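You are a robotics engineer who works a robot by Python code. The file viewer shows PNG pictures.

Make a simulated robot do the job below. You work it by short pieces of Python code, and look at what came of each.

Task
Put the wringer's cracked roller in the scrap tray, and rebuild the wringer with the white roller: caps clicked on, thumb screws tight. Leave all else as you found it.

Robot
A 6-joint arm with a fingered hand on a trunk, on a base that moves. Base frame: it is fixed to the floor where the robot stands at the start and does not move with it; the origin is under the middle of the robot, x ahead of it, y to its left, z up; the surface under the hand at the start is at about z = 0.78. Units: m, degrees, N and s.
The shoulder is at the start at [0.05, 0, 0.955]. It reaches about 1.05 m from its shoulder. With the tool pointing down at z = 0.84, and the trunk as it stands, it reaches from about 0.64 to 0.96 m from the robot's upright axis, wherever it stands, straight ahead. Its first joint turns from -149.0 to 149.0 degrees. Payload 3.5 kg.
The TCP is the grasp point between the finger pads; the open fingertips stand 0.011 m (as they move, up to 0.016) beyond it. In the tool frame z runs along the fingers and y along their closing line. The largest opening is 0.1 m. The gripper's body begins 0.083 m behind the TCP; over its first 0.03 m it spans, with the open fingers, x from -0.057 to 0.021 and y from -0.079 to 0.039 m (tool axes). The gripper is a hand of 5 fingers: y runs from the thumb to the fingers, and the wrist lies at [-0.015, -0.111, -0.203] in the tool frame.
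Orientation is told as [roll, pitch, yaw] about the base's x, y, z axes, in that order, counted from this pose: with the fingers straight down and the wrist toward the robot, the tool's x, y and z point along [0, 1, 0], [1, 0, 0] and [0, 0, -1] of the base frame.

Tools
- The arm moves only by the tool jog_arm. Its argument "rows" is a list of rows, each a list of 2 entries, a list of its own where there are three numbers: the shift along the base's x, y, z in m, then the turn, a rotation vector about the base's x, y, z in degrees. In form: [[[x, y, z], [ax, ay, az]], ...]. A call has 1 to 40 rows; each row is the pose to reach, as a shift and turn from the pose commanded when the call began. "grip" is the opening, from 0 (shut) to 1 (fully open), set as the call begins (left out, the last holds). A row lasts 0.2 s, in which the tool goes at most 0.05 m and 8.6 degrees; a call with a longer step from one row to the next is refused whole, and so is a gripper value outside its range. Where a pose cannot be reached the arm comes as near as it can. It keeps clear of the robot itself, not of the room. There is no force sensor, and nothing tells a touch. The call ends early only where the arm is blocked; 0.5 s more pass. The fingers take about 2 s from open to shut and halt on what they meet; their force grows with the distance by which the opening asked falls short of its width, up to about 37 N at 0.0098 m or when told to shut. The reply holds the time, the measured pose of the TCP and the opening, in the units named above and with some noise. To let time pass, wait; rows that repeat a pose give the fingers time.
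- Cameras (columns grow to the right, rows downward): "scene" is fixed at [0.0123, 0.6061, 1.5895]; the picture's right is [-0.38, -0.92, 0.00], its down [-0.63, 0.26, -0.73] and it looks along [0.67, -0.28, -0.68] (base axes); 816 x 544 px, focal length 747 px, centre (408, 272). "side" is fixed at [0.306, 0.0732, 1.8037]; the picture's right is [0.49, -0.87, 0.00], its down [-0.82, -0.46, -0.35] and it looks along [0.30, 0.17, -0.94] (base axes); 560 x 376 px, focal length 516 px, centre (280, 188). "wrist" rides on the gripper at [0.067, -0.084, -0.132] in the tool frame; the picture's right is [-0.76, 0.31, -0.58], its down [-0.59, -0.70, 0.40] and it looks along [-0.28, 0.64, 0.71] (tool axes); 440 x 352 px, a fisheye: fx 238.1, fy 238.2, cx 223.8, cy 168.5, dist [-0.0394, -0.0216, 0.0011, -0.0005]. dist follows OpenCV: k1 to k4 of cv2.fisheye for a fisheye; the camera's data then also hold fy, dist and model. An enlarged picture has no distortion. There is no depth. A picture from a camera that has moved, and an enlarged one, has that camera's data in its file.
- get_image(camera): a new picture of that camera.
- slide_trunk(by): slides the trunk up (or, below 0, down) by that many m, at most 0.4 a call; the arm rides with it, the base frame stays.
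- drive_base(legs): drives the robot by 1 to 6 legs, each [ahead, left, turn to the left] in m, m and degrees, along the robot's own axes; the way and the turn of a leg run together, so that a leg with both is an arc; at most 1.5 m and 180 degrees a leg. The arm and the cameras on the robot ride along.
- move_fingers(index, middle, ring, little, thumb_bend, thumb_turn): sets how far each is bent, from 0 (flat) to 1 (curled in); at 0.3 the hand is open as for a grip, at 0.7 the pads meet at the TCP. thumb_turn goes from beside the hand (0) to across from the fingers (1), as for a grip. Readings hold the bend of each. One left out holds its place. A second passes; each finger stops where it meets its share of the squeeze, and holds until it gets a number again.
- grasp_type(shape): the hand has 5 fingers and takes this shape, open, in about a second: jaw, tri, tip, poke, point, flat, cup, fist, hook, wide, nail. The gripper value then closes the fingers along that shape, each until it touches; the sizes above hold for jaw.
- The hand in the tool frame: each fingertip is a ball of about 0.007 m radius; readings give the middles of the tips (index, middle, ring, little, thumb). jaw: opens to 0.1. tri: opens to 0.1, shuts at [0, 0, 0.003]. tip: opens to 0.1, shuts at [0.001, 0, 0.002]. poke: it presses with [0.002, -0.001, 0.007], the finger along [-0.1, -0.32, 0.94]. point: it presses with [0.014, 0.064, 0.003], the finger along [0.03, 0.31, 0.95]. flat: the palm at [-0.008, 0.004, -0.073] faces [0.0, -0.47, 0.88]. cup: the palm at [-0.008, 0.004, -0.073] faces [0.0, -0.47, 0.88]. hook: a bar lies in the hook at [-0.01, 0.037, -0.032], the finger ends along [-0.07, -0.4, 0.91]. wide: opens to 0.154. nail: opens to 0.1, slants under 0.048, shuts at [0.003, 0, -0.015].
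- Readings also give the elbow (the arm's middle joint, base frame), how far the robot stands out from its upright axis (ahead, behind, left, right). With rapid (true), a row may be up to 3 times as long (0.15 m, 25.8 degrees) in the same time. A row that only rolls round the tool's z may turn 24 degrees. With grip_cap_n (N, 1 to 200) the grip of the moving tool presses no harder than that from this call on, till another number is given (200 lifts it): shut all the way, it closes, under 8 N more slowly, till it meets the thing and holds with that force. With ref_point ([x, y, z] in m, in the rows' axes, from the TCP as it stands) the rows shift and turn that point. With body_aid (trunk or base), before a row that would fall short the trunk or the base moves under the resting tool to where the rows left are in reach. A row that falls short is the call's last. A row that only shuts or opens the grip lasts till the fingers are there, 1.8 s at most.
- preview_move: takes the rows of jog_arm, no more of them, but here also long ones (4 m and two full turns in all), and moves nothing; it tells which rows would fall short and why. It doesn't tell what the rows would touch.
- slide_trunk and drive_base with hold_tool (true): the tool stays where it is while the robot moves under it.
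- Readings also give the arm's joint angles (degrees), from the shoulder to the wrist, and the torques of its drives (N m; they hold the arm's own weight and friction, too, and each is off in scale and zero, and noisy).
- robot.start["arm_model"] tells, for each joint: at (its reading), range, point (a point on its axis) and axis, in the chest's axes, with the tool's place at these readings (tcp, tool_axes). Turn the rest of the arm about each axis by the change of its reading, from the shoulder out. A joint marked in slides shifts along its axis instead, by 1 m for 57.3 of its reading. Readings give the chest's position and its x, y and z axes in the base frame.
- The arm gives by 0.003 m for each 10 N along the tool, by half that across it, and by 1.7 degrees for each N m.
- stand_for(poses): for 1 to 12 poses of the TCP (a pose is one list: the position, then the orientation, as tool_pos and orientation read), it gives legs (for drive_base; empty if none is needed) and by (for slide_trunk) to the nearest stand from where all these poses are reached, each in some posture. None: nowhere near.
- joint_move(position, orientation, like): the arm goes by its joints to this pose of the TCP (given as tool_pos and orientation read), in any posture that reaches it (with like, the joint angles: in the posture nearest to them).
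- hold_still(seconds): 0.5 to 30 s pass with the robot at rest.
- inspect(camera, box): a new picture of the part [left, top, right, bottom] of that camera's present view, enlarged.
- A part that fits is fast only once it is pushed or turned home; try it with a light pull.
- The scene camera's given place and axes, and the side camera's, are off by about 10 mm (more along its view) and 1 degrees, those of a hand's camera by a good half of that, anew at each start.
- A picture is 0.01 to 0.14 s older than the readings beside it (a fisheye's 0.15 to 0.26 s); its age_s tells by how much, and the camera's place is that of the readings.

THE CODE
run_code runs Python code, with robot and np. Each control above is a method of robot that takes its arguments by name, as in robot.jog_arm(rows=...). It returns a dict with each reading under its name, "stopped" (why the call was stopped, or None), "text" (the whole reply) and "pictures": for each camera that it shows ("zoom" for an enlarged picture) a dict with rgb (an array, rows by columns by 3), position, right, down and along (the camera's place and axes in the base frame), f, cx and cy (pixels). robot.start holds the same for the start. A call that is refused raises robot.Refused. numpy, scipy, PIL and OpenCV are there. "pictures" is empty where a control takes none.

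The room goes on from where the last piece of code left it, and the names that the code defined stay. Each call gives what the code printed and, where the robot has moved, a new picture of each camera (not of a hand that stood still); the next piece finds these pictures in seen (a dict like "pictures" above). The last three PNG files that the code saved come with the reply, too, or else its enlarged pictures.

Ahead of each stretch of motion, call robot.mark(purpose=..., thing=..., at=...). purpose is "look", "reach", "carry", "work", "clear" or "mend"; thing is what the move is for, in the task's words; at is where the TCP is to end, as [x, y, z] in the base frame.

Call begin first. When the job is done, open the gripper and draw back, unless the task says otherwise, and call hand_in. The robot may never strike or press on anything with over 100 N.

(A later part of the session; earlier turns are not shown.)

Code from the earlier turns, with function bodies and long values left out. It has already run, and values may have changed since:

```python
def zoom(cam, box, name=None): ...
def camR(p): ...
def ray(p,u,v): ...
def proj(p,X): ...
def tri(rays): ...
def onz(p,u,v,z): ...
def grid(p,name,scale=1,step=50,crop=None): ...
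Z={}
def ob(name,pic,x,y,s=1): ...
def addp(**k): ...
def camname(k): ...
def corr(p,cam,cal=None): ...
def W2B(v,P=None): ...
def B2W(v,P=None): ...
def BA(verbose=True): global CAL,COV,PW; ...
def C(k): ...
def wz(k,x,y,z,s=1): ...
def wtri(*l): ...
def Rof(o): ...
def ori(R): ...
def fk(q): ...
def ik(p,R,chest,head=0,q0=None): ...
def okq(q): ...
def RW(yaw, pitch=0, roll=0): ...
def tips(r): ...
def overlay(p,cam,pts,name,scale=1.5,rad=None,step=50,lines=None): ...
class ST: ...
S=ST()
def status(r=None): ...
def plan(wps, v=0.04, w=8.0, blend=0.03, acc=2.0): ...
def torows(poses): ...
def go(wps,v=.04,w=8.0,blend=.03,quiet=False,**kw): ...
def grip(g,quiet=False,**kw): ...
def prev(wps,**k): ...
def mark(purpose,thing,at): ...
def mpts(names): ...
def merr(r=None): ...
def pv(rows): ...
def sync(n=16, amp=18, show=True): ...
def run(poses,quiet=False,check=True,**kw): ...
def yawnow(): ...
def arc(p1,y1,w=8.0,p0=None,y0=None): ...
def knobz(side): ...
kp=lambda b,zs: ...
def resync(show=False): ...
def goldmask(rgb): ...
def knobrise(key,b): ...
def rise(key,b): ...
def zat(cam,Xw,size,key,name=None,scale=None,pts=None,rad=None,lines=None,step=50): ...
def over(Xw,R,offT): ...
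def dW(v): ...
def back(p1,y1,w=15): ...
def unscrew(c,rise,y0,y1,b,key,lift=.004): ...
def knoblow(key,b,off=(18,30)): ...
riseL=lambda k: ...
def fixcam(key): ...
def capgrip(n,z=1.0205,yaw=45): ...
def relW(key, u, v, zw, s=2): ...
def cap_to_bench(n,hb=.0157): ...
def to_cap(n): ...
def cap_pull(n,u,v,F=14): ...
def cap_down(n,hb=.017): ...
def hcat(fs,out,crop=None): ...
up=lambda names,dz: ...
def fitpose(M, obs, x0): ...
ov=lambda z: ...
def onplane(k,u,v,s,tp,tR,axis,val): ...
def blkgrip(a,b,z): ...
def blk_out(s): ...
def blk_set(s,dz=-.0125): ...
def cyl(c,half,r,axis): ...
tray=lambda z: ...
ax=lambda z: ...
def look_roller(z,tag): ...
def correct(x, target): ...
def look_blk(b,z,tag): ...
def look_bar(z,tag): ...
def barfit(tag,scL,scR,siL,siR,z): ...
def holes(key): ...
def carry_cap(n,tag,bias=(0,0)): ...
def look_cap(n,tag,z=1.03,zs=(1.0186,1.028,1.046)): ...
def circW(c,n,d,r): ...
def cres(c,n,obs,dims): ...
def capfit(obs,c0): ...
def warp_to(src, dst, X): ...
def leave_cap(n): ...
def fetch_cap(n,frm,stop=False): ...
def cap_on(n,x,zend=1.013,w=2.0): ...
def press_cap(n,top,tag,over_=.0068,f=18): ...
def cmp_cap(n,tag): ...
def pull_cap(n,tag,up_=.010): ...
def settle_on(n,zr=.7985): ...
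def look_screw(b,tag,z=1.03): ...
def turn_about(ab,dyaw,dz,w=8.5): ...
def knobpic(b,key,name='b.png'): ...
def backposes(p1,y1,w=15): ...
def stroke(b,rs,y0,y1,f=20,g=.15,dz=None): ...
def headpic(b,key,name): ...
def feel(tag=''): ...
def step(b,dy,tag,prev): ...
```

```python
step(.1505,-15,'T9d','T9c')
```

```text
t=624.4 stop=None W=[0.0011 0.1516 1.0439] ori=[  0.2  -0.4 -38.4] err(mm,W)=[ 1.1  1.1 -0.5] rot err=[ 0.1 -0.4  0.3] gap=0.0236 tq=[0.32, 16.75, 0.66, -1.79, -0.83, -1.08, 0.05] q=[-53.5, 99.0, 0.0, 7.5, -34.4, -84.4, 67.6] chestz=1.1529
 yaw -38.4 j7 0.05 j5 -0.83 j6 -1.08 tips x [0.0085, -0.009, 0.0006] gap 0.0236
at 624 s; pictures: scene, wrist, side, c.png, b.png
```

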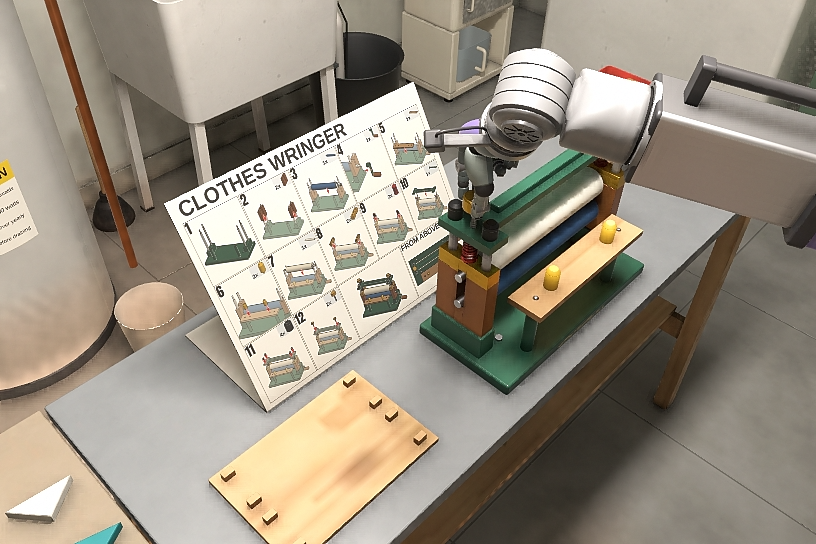

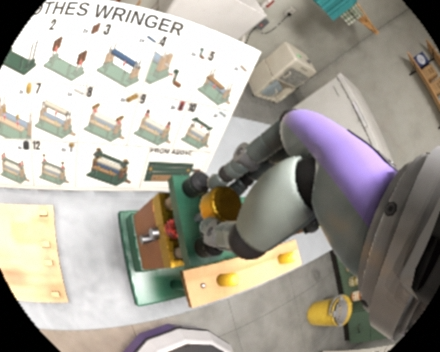

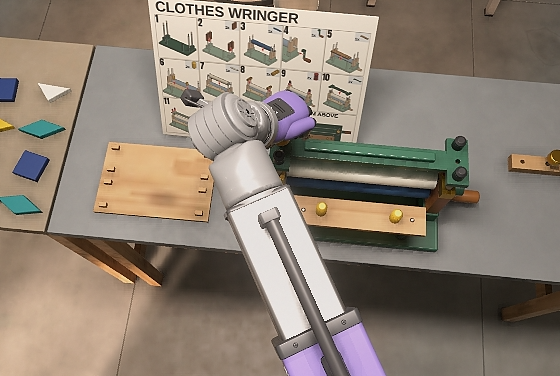

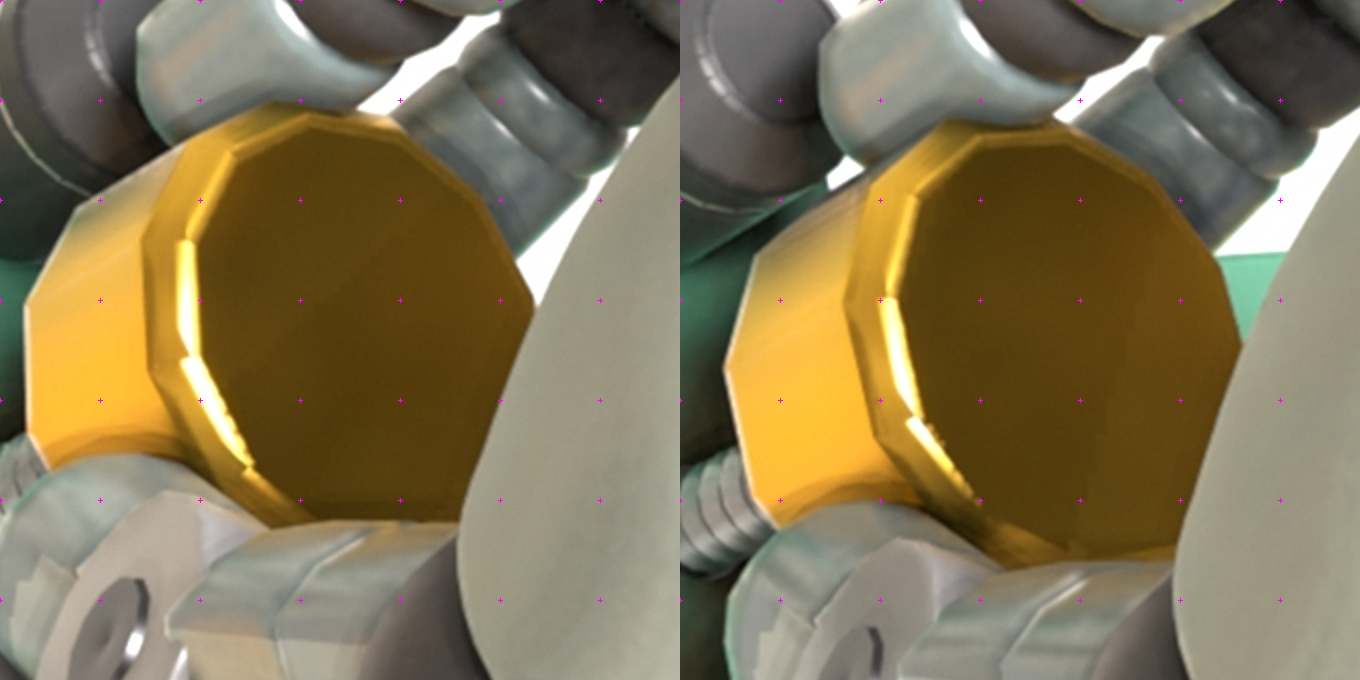

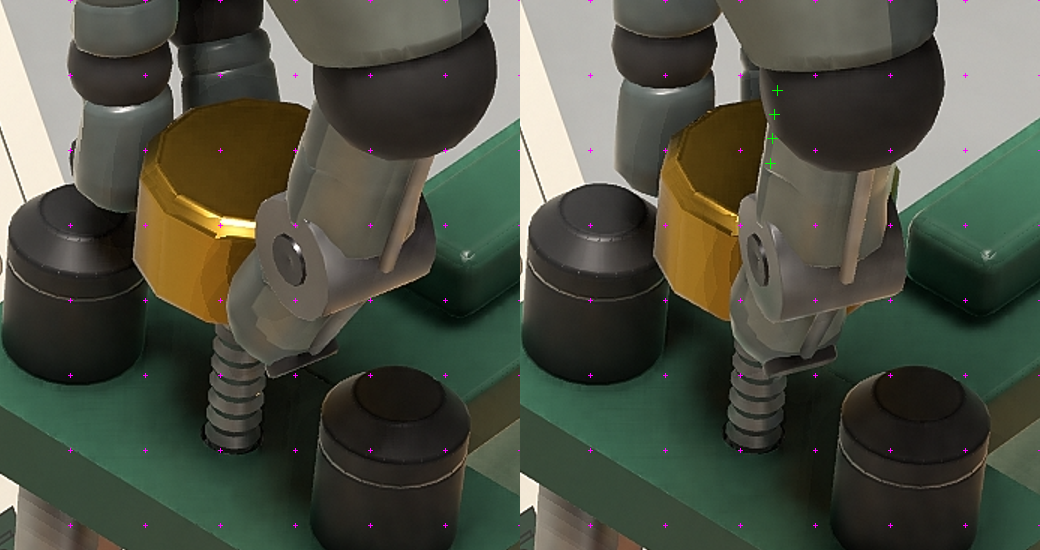

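```python
run([(S.p,S.R)]*3+arc(S.p,yawnow()-22,w=7),grip=0,grip_cap_n=200); resync(); feel(); print([S.r['fingertips'][j] for j in (0,1,4)])
headpic(.1505,'wT9e','c2.png'); overlay(Z['wT9d'],'wrist',None,'c1.png',2,None,50,None); hcat(['c1.png','c2.png'],'c.png',(100,100,780,780))
knobpic(.1502,'scT9e','d2.png'); overlay(Z['scT9d'],'scene',None,'d1.png',1.5,None,50,None); hcat(['d1.png','d2.png'],'b.png',(380,150,900,700))
```

```text
t=626.5 stop=None W=[0.0047 0.1534 1.0447] ori=[ -0.2  -0.1 -60.3] err(mm,W)=[4.9 2.9 0.4] rot err=[-0.2  0.   0.1] gap=0.0156 tq=[-0.21, 17.42, 0.55, -9.33, -0.76, -3.24, -0.08] q=[-54.6, 98.5, 0.0, 10.0, -37.4, -97.7, 86.0] chestz=1.154
 yaw -60.3 j7 -0.08 j5 -0.76 j6 -3.24 tips x [0.0099, -0.0082, -0.0042] gap 0.0156
[[0.0099, 0.013, 0.0031], [-0.0082, 0.0201, 0.0053], [-0.0042, -0.0191, 0.0015]]
at 627 s; pictures: scene, wrist, side, c.png, b.png
```

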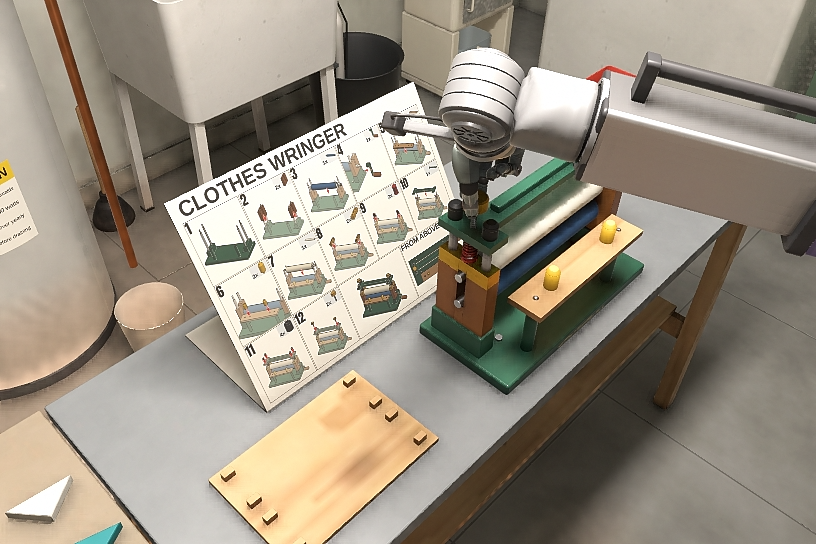

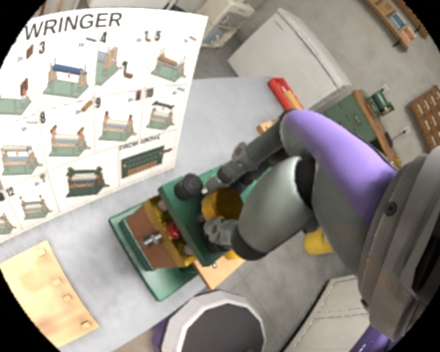

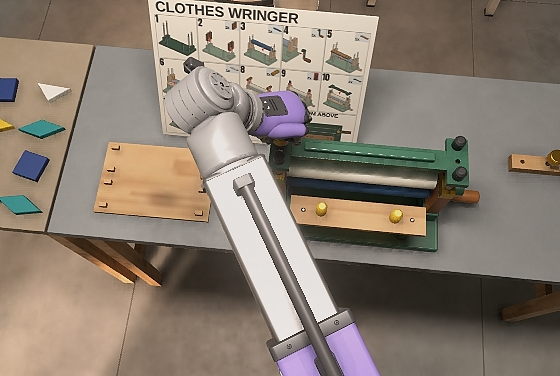

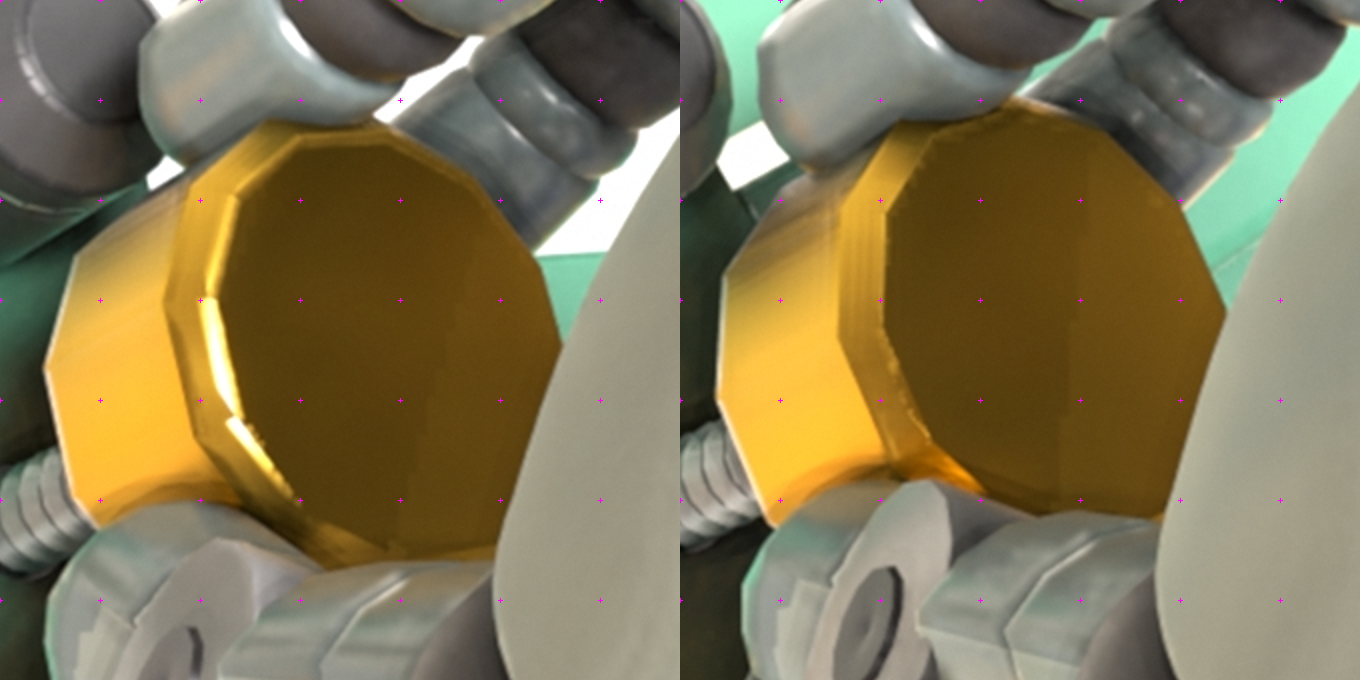

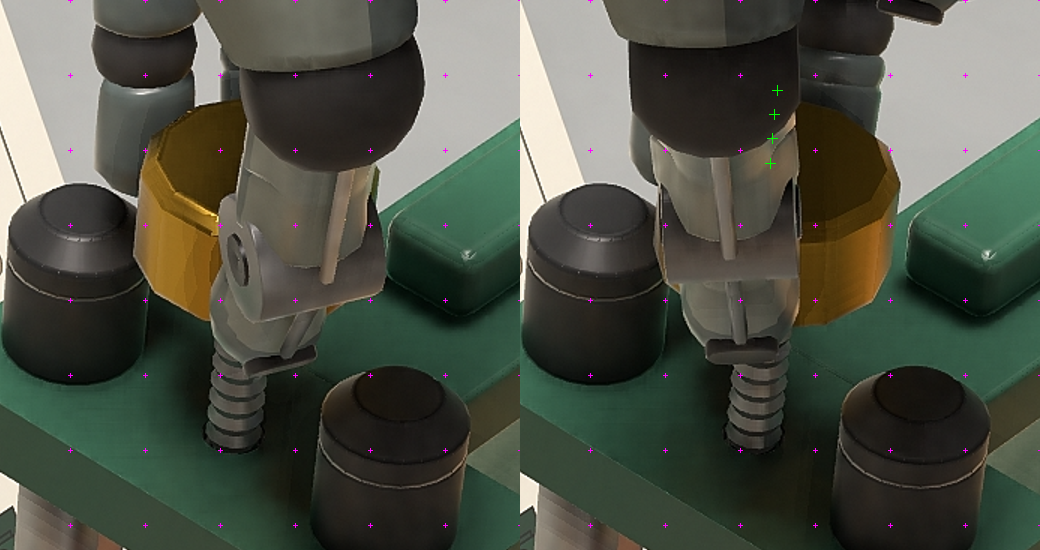

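```python
import inspect as _i
print(status())
```

```text
t=626.5 stop=None W=[0.0047 0.1534 1.0447] ori=[ -0.2  -0.1 -60.3] err(mm,W)=[4.8 3.  0.2] rot err=[0. 0. 0.] gap=0.0156 tq=[-0.21, 17.42, 0.55, -9.33, -0.76, -3.24, -0.08] q=[-54.6, 98.5, 0.0, 10.0, -37.4, -97.7, 86.0] chestz=1.154
None
at 627 s; pictures: none, as the robot has not moved
```

```python
P=[W2B([0.1053,-0.4042,q]) for q in (0.8455,0.8)]
zat('scene',[0.1053,-0.4042,0.83],90,'scRk','a.png',pts=P)
zat('side',[0.1053,-0.4042,0.83],70,'siRk','b.png',pts=P)
for i,l in enumerate(S.log[-60:]): print(i,np.round(B2W(l[0]),4), l[2]['time'] if 'time' in l[2] else '', l[2].get('finger_gap'))
```

```text
0 [0.0276 0.1506 1.0222]  0.0102
1 [0.0276 0.1506 1.0202]  0.0145
2 [ 0.0105 -0.3468  0.7973]  0.0416
3 [ 0.0105 -0.3468  0.7973]  0.0122
4 [-0.0287  0.1507  1.04  ]  0.0091
5 [-0.0258  0.1443  1.0265]  0.0092
6 [-0.0253  0.1461  1.0344]  0.0093
7 [-0.0248  0.1465  1.0261]  0.0094
8 [-0.0248  0.1465  1.0117]  0.0064
9 [-0.0248  0.1465  1.0217]  0.0062
10 [-0.0248  0.1465  1.0197]  0.0086
11 [ 0.0103 -0.4002  0.8193]  0.043
12 [ 0.0083 -0.3987  0.7983]  0.043
13 [ 0.0095 -0.3997  0.7983]  0.043
14 [ 0.0095 -0.3997  0.7968]  0.0207
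15 [ 0.0095 -0.3997  0.7953]  0.0133
16 [ 0.0273 -0.1504  1.04  ]  0.0094
17 [ 0.029  -0.153   1.0338]  0.0094
18 [ 0.0297 -0.154   1.0268]  0.0092
19 [ 0.0297 -0.154   1.0111]  0.0066
20 [ 0.0297 -0.154   1.0211]  0.0079
21 [ 0.0297 -0.154   1.0191]  0.0102
22 [ 0.0073 -0.4534  0.8193]  0.0424
23 [ 0.0066 -0.453   0.7958]  0.0424
24 [ 0.0066 -0.453   0.7958]  0.0107
25 [-0.0287 -0.1514  1.04  ]  0.0099
26 [-0.0271 -0.1481  1.0349]  0.0099
27 [-0.0273 -0.1462  1.0275]  0.0099
28 [-0.0273 -0.1462  1.0121]  0.0116
29 [-0.0273 -0.1462  1.0221]  0.0077
30 [-0.0273 -0.1462  1.0201]  0.0091
31 [ 0.1053 -0.352   0.8685]  0.0517
32 [ 0.1039 -0.35    0.8405]  0.0517
33 [ 0.1039 -0.35    0.8405]  0.0215
34 [-0.      0.1505  1.0625]  0.0207
35 [0.0013 0.1525 1.0555]  0.0207
36 [0.0013 0.1525 1.0517]  0.0209
37 [-0.0009  0.1489  1.0517]  0.021
38 [-0.0009  0.1489  1.0559]  0.0209
39 [-0.      0.1505  1.0553]  0.0446
40 [-0.      0.1505  1.0539]  0.021
41 [-0.      0.1505  1.0539]  0.0482
42 [-0.      0.1505  1.0525]  0.024
43 [-0.      0.1505  1.0525]  0.047
44 [-0.      0.1505  1.0511]  0.0204
45 [-0.      0.1505  1.0511]  0.0475
46 [-0.      0.1505  1.0497]  0.0211
47 [-0.      0.1505  1.0497]  0.048
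48 [-0.      0.1505  1.0483]  0.0212
49 [-0.      0.1505  1.0483]  0.0476
50 [-0.      0.1505  1.0468]  0.0224
51 [-0.      0.1505  1.0468]  0.0473
52 [-0.      0.1505  1.0457]  0.0247
53 [-0.0004  0.1505  1.0452]  0.023
54 [-0.      0.1505  1.0455]  0.047
55 [-0.      0.1505  1.0451]  0.0232
56 [-0.0001  0.1506  1.0448]  0.0223
57 [0.     0.1506 1.0448]  0.0227
58 [-0.0001  0.1505  1.0444]  0.0236
59 [-0.0002  0.1505  1.0443]  0.0156
at 627 s; pictures: a.png, b.png
```

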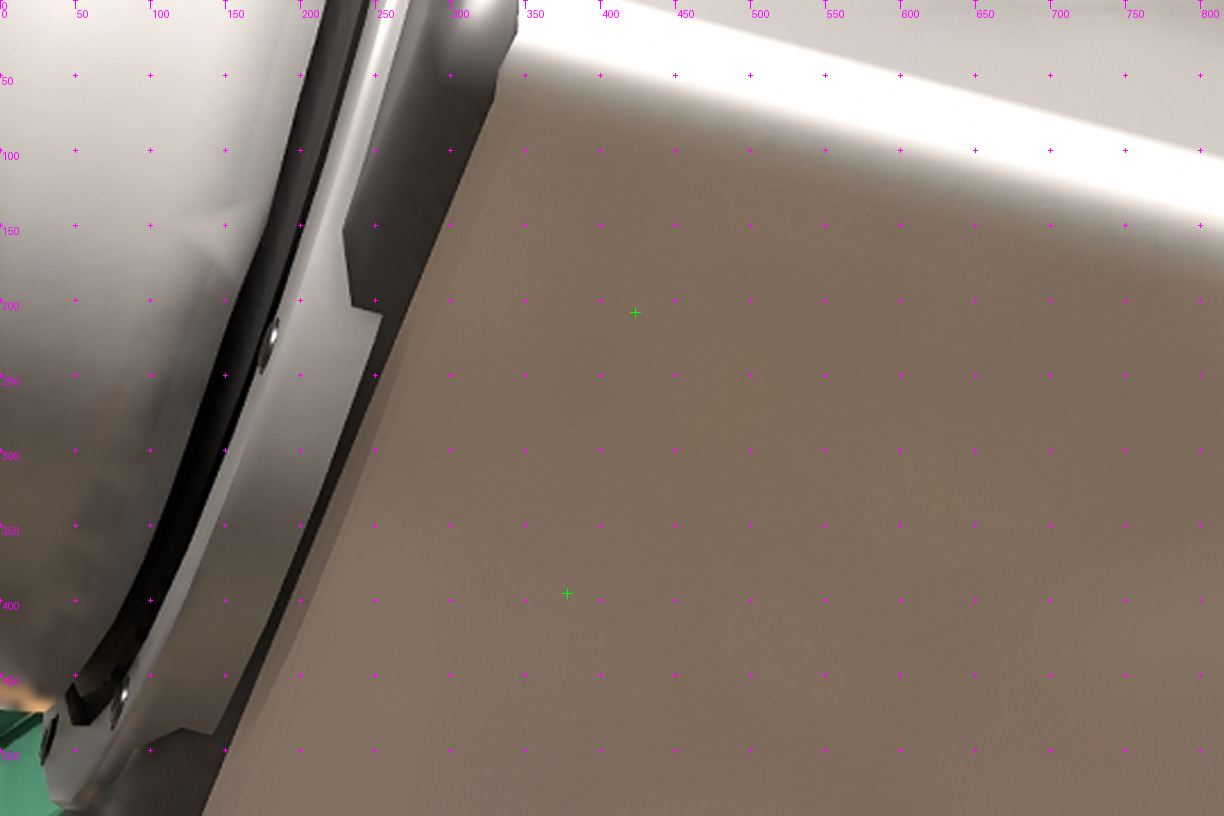

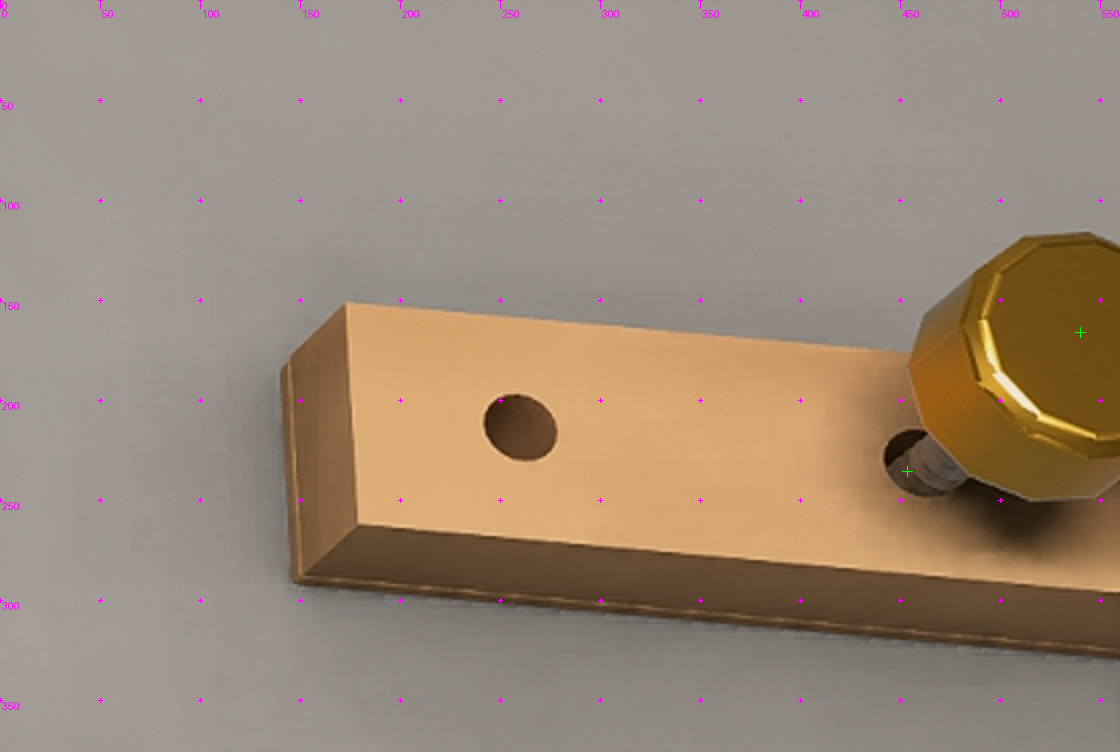

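```python
from PIL import Image
a=robot.get_image(camera='scene')['pictures']['scene']['rgb']; Image.fromarray(a).resize((1224,816)).save('a.png')
a=robot.get_image(camera='side')['pictures']['side']['rgb']; Image.fromarray(a).resize((1120,752)).save('b.png')
print(wz('siRk',1080,338,0.8455,2))
```

```text
[ 0.1045 -0.4041  0.8455]
at 627 s; pictures: a.png, b.png
```

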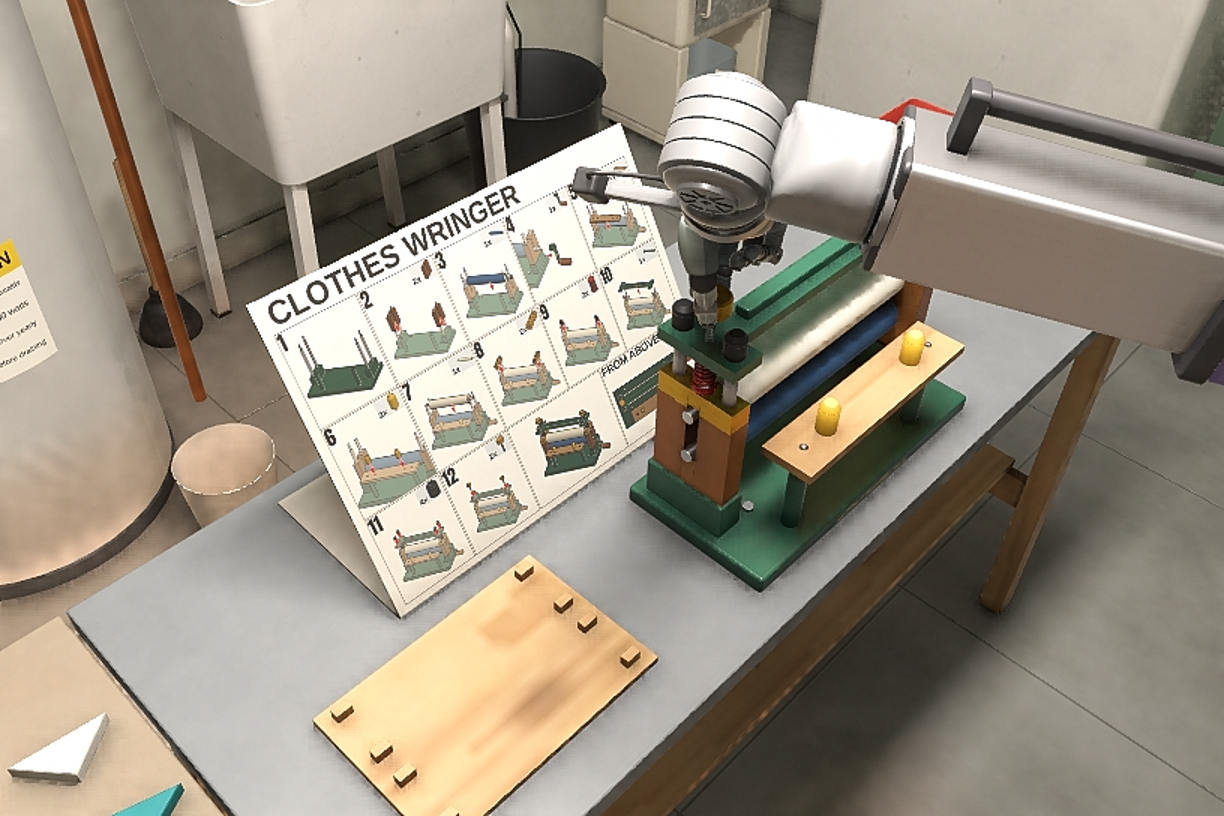

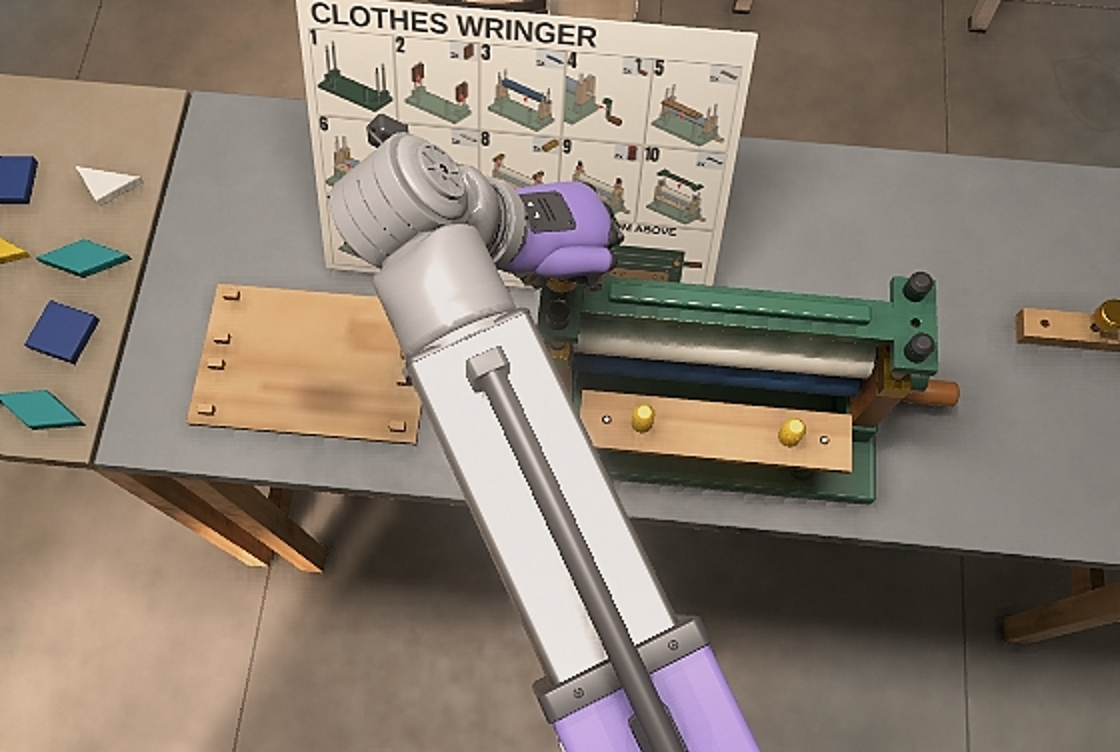

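```python
mark('clear','left thumb screw',W2B([0,.1505,1.10]))
grip(.5,grip_cap_n=18); resync(True)
Rc=RW(15)
hov=W2B([0.105,-0.4042,0.8685])
poses=plan([(W2B([0,.1505,1.105]),S.R,.03),(W2B([0.02,-0.27,1.105]),RW(10),.045),(W2B([0.105,-0.4042,0.97]),Rc,.045),(hov,Rc,.03)],.045,8.0,.03)
print(len(poses), pv(torows(poses))[0])
for p,R in poses: print(np.round(B2W(p),3))
```

```text
t=628.2 stop=None W=[-0.0003  0.1499  1.0442] ori=[ -0.6   0.  -60.9] err(mm,W)=[-0.2 -0.5 -0.3] rot err=[-0.3  0.3 -0.6] gap=0.0511 tq=[-0.17, 19.27, 0.16, 3.64, -0.88, 0.13, 0.04] q=[-54.5, 98.4, 0.0, 10.0, -37.3, -98.3, 86.3] chestz=1.1527
resync [-0.1  0.  -0.1] [-0.3  0.3 -0.6]
21 True
[-0.     0.15   1.055]
[-0.     0.15   1.083]
[0.001 0.134 1.104]
[0.003 0.091 1.105]
[0.005 0.047 1.105]
[0.007 0.003 1.105]
[ 0.009 -0.041  1.105]
[ 0.011 -0.085  1.105]
[ 0.013 -0.129  1.105]
[ 0.015 -0.173  1.105]
[ 0.017 -0.217  1.105]
[ 0.021 -0.261  1.102]
[ 0.036 -0.295  1.08 ]
[ 0.054 -0.323  1.052]
[ 0.072 -0.352  1.023]
[ 0.09  -0.38   0.994]
[ 0.102 -0.4    0.965]
[ 0.105 -0.404  0.937]
[ 0.105 -0.404  0.907]
[ 0.105 -0.404  0.879]
[ 0.105 -0.404  0.868]
at 628 s; pictures: scene, wrist, side
```

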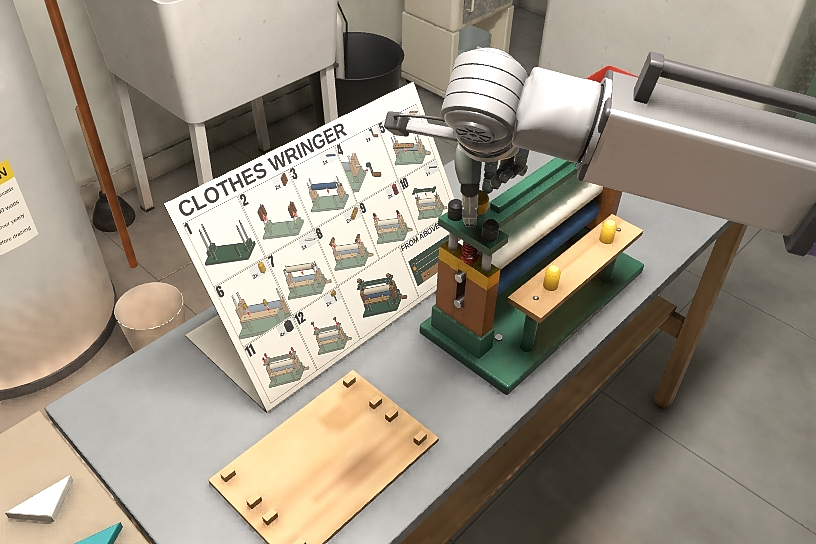

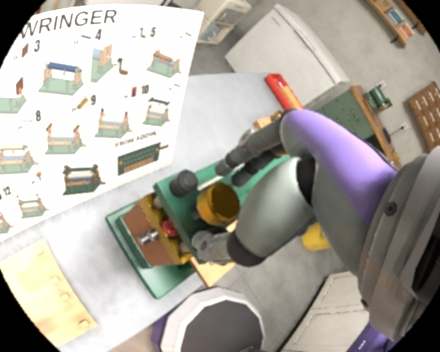

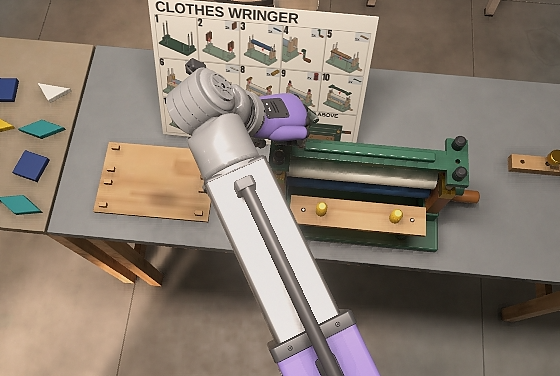

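```python
mark('reach','right thumb screw',W2B([0.105,-0.4042,0.8385]))
run(poses)
P=[W2B([0.105,-0.4042,q]) for q in (0.8455,0.8)]
zat('wrist',[0.105,-0.4042,0.84],130,'wRk','c.png',pts=P)
zat('scene',[0.105,-0.4042,0.85],100,'scRk','a.png',pts=P)
knobpic(.1502,'scLf','b.png')
try: print('left rise',riseL('scLf'))
except Exception as e: print(e)
print(tips(S.r))
```

```text
t=633.4 stop=None W=[ 0.1039 -0.4033  0.8686] ori=[ 0.2  0.4 14.9] err(mm,W)=[-1.1  0.9  0.1] rot err=[-0.1  0.4 -0.1] gap=0.0509 tq=[-0.8, 22.64, 0.48, -3.11, 0.46, 0.51, -0.01] q=[6.2, 83.7, 0.0, 13.6, 29.3, -59.3, -54.2] chestz=1.1538
left rise -6.671919192083667e-05
[[ 0.9661 -0.1901  0.8648]
 [ 0.9775 -0.2039  0.8654]
 [ 0.9493 -0.2456  0.9097]
 [ 0.9554 -0.2541  0.9173]
 [ 0.92   -0.2383  0.8652]]
at 633 s; pictures: scene, wrist, side, c.png, a.png, b.png
```

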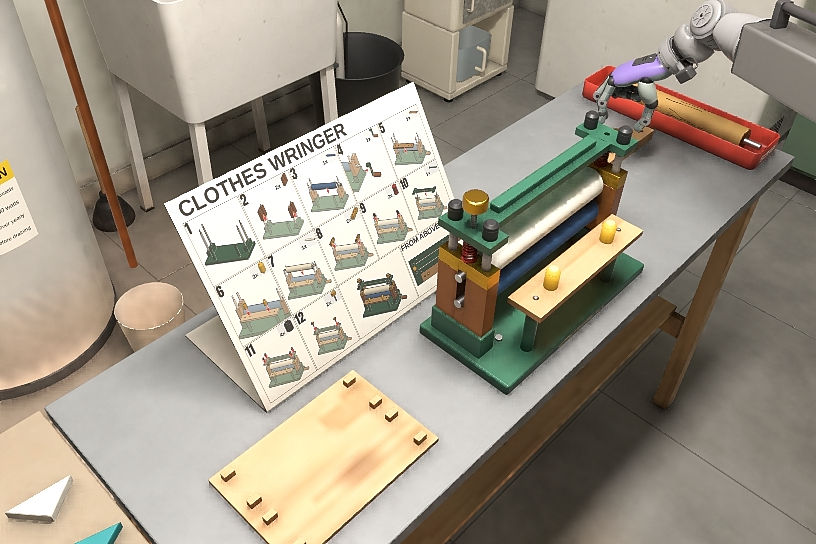

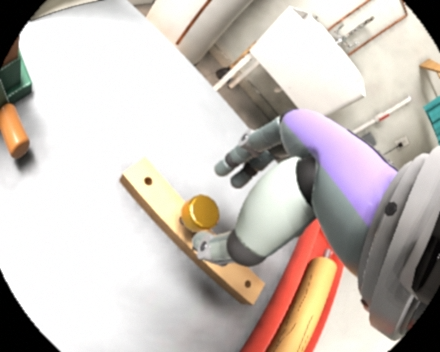

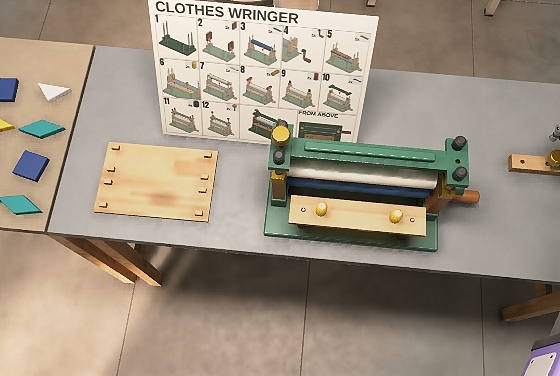

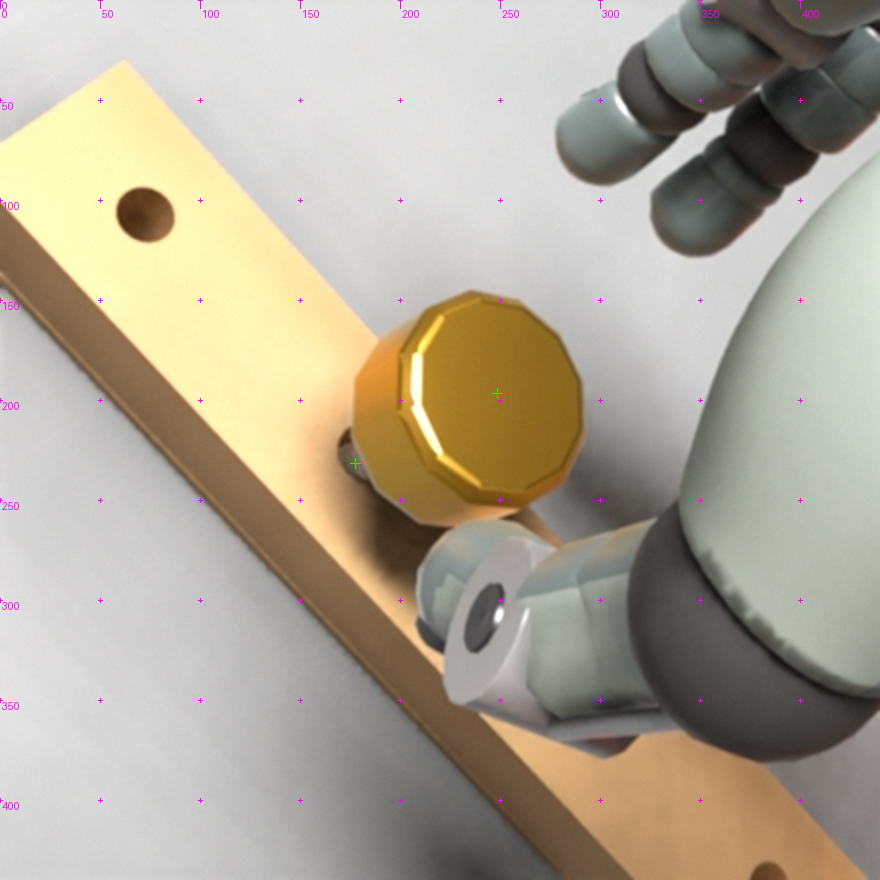

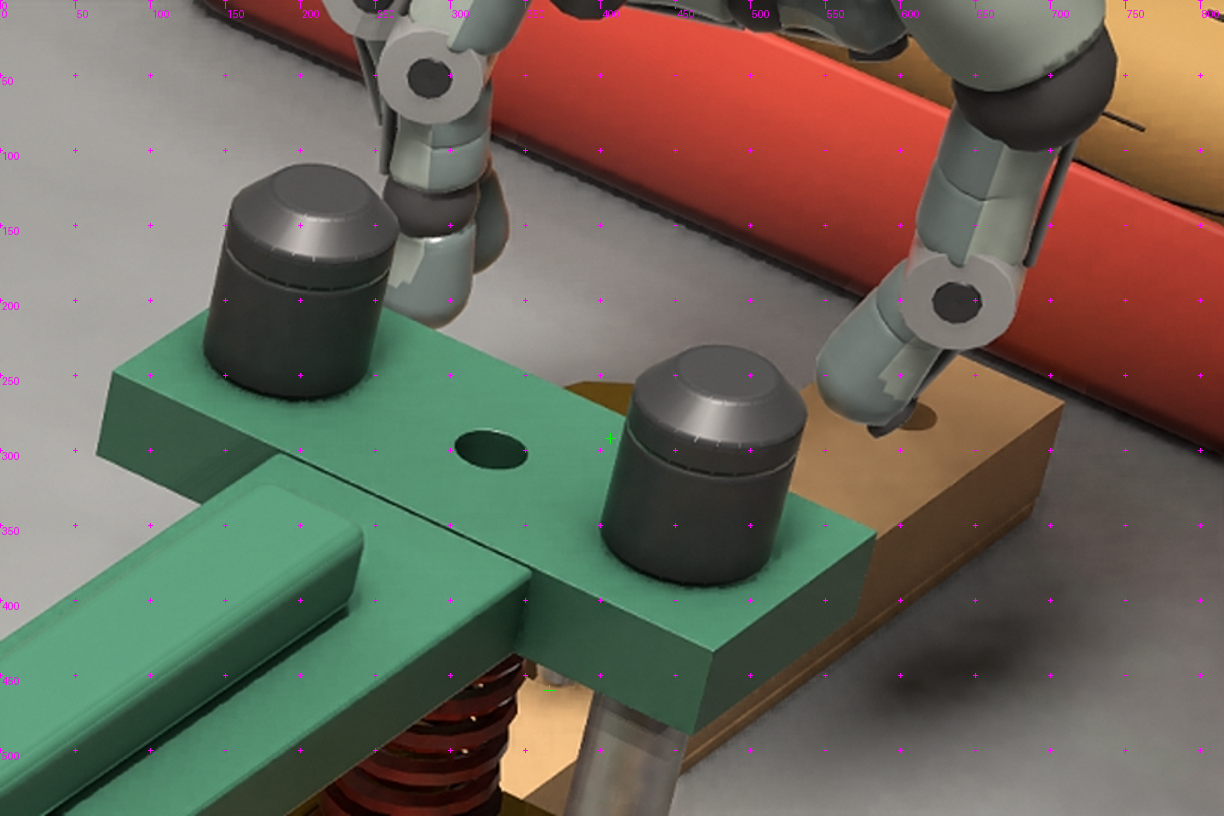

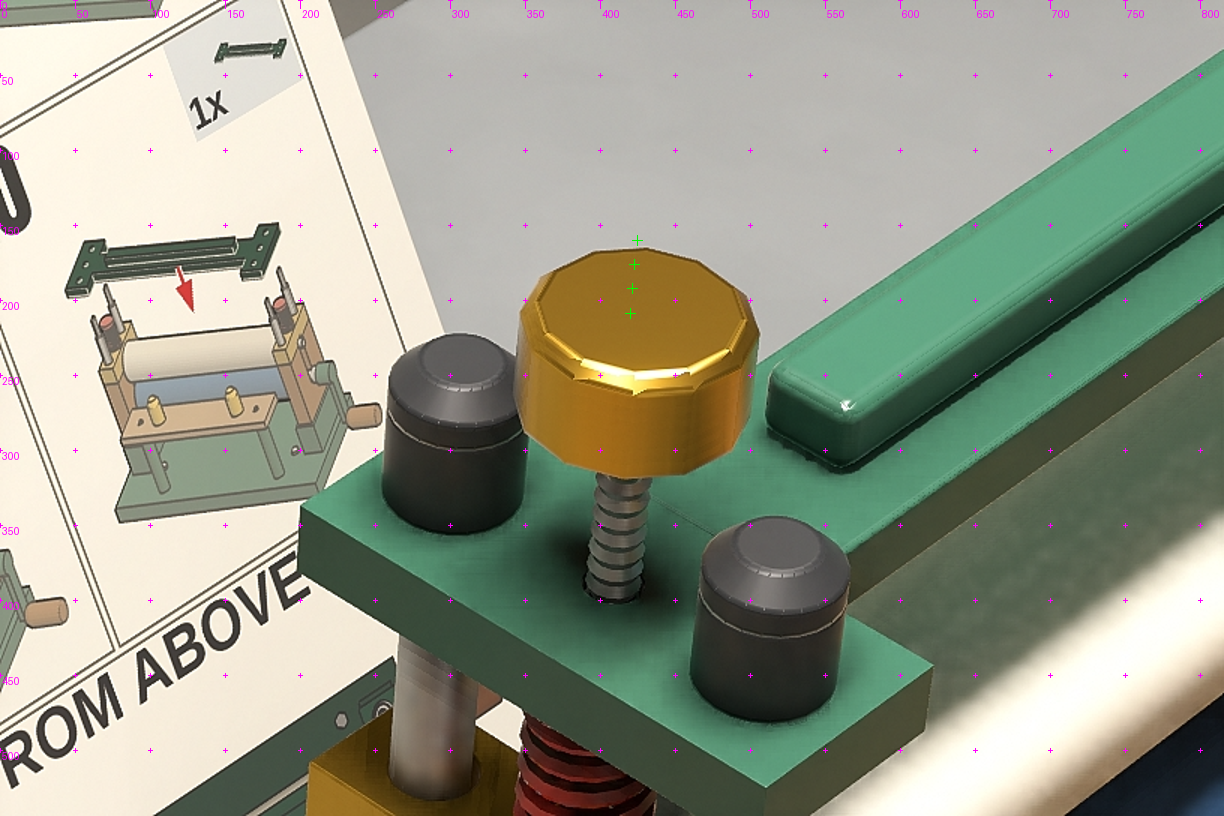

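```python
h=wz('wRk',493,398,0.8455,2); print(h)
print(wtri(('wRk',493,398,2),('siRk',1080,338,2)))
for l in S.log[-61+30:-61+34]: print(np.round(B2W(l[0]),4), np.round(B2W(l[2]['tool_pos']),4), l[2]['finger_gap'])
```

```text
[ 0.104  -0.4041  0.8455]
(array([ 0.1048, -0.4044,  0.8446]), array([0.2, 0.2]))
[ 0.1053 -0.352   0.8685] [ 0.1072 -0.3541  0.8656] 0.0517
[ 0.1039 -0.35    0.8405] [ 0.1049 -0.3523  0.8369] 0.0517
[ 0.1039 -0.35    0.8405] [ 0.1049 -0.3523  0.8368] 0.0215
[-0.      0.1505  1.0625] [-0.0009  0.1491  1.0618] 0.0207
at 633 s; pictures: none, as the robot has not moved
```

```python
go([(W2B([0.1052,-0.4048,0.8380]),Rc)],v=.02)
zat('wrist',[0.105,-0.4042,0.84],130,'wRk2','c.png',pts=[W2B([0.1045,-0.4042,0.8455])])
```

```text
t=634.4 stop=None W=[ 0.1056 -0.4037  0.8388] ori=[ 0.1  0.1 15. ] err(mm,W)=[0.4 1.1 0.8] rot err=[0.  0.1 0. ] gap=0.0509 tq=[0.13, 21.66, 0.47, -4.42, 0.57, 0.64, 0.03] q=[6.1, 81.3, 0.0, 13.9, 30.0, -57.2, -55.5] chestz=1.1538
at 634 s; pictures: scene, wrist, side, c.png
```

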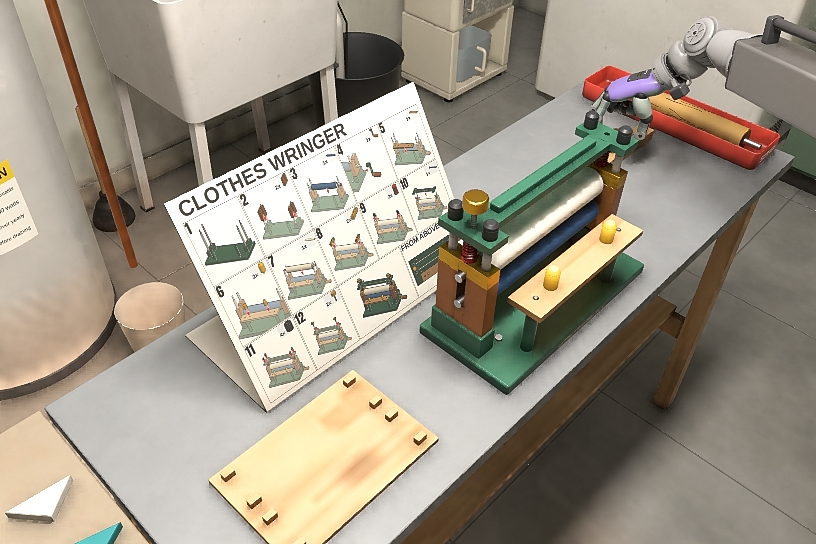

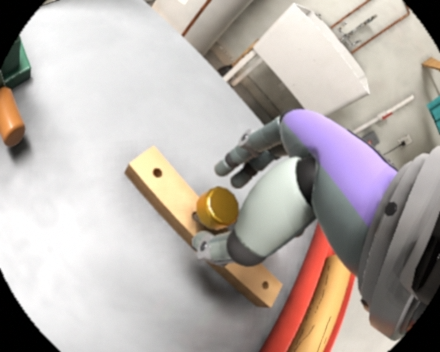

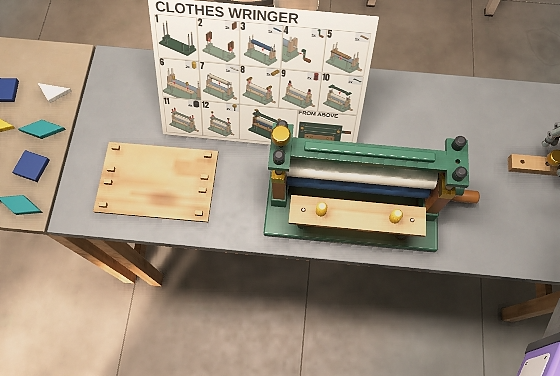

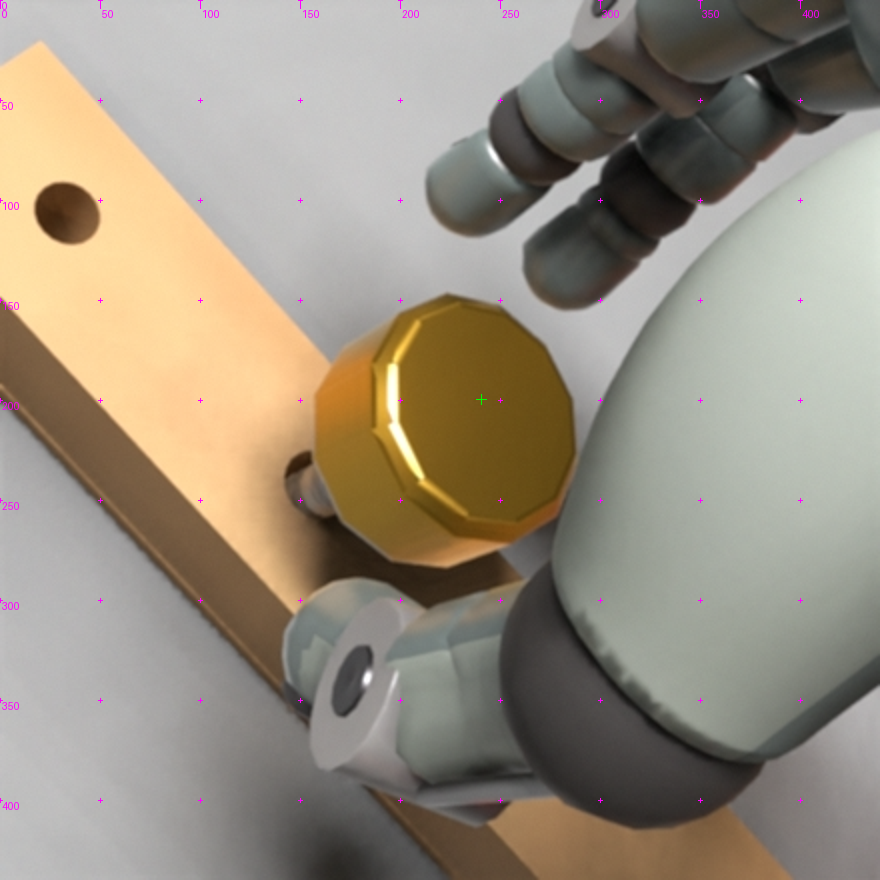

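```python
d=relW('wRk2',479,411,0.8450); print(d)
d2=relW('wRk2',479,411,0.8442); print(d2)
print([k for k in Z if k.startswith('w')][-40:])
```

```text
[-0.0023 -0.0009  0.0056]
[-0.0017 -0.0011  0.0048]
['w43', 'w44', 'w46', 'wB60', 'wM68', 'wC75', 'wC76', 'w77', 'w78', 'w79', 'w80', 'wFLN', 'w83', 'w84', 'w85', 'w86', 'wC89', 'wC90', 'w91', 'w92', 'w93', 'wC96', 'wC97', 'w98', 'w99', 'w100', 'wK104', 'wK105', 'w106', 'w107', 'w108', 'wT8a', 'wT8b', 'wT9a', 'wT9b', 'wT9c', 'wT9d', 'wT9e', 'wRk', 'wRk2']
at 634 s; pictures: none, as the robot has not moved
```

```python
run([(S.p+dW([-0.0013,-0.0009,-0.0005]),S.R)],grip=.15,grip_cap_n=18)
print(S.r['fingertips'])
zat('wrist',[0.105,-0.4042,0.84],130,'wRk3','c.png',pts=[W2B([0.1045,-0.4042,0.8455])])
```

```text
t=635.1 stop=None W=[ 0.1056 -0.4053  0.8385] ori=[ 0.2  0.3 15. ] err(mm,W)=[1.7 0.4 1. ] rot err=[-0.   0.4  0. ] gap=0.0309 tq=[-0.33, 21.73, 0.2, -4.1, 0.55, 0.53, 0.15] q=[6.2, 81.3, 0.0, 13.9, 30.1, -57.2, -55.6] chestz=1.1538
[[0.0088, 0.0188, 0.0038], [-0.0095, 0.0206, 0.0039], [-0.0238, -0.016, -0.0411], [-0.0342, -0.0165, -0.0487], [0.0011, -0.0234, 0.0033]]
at 635 s; pictures: scene, wrist, side, c.png
```

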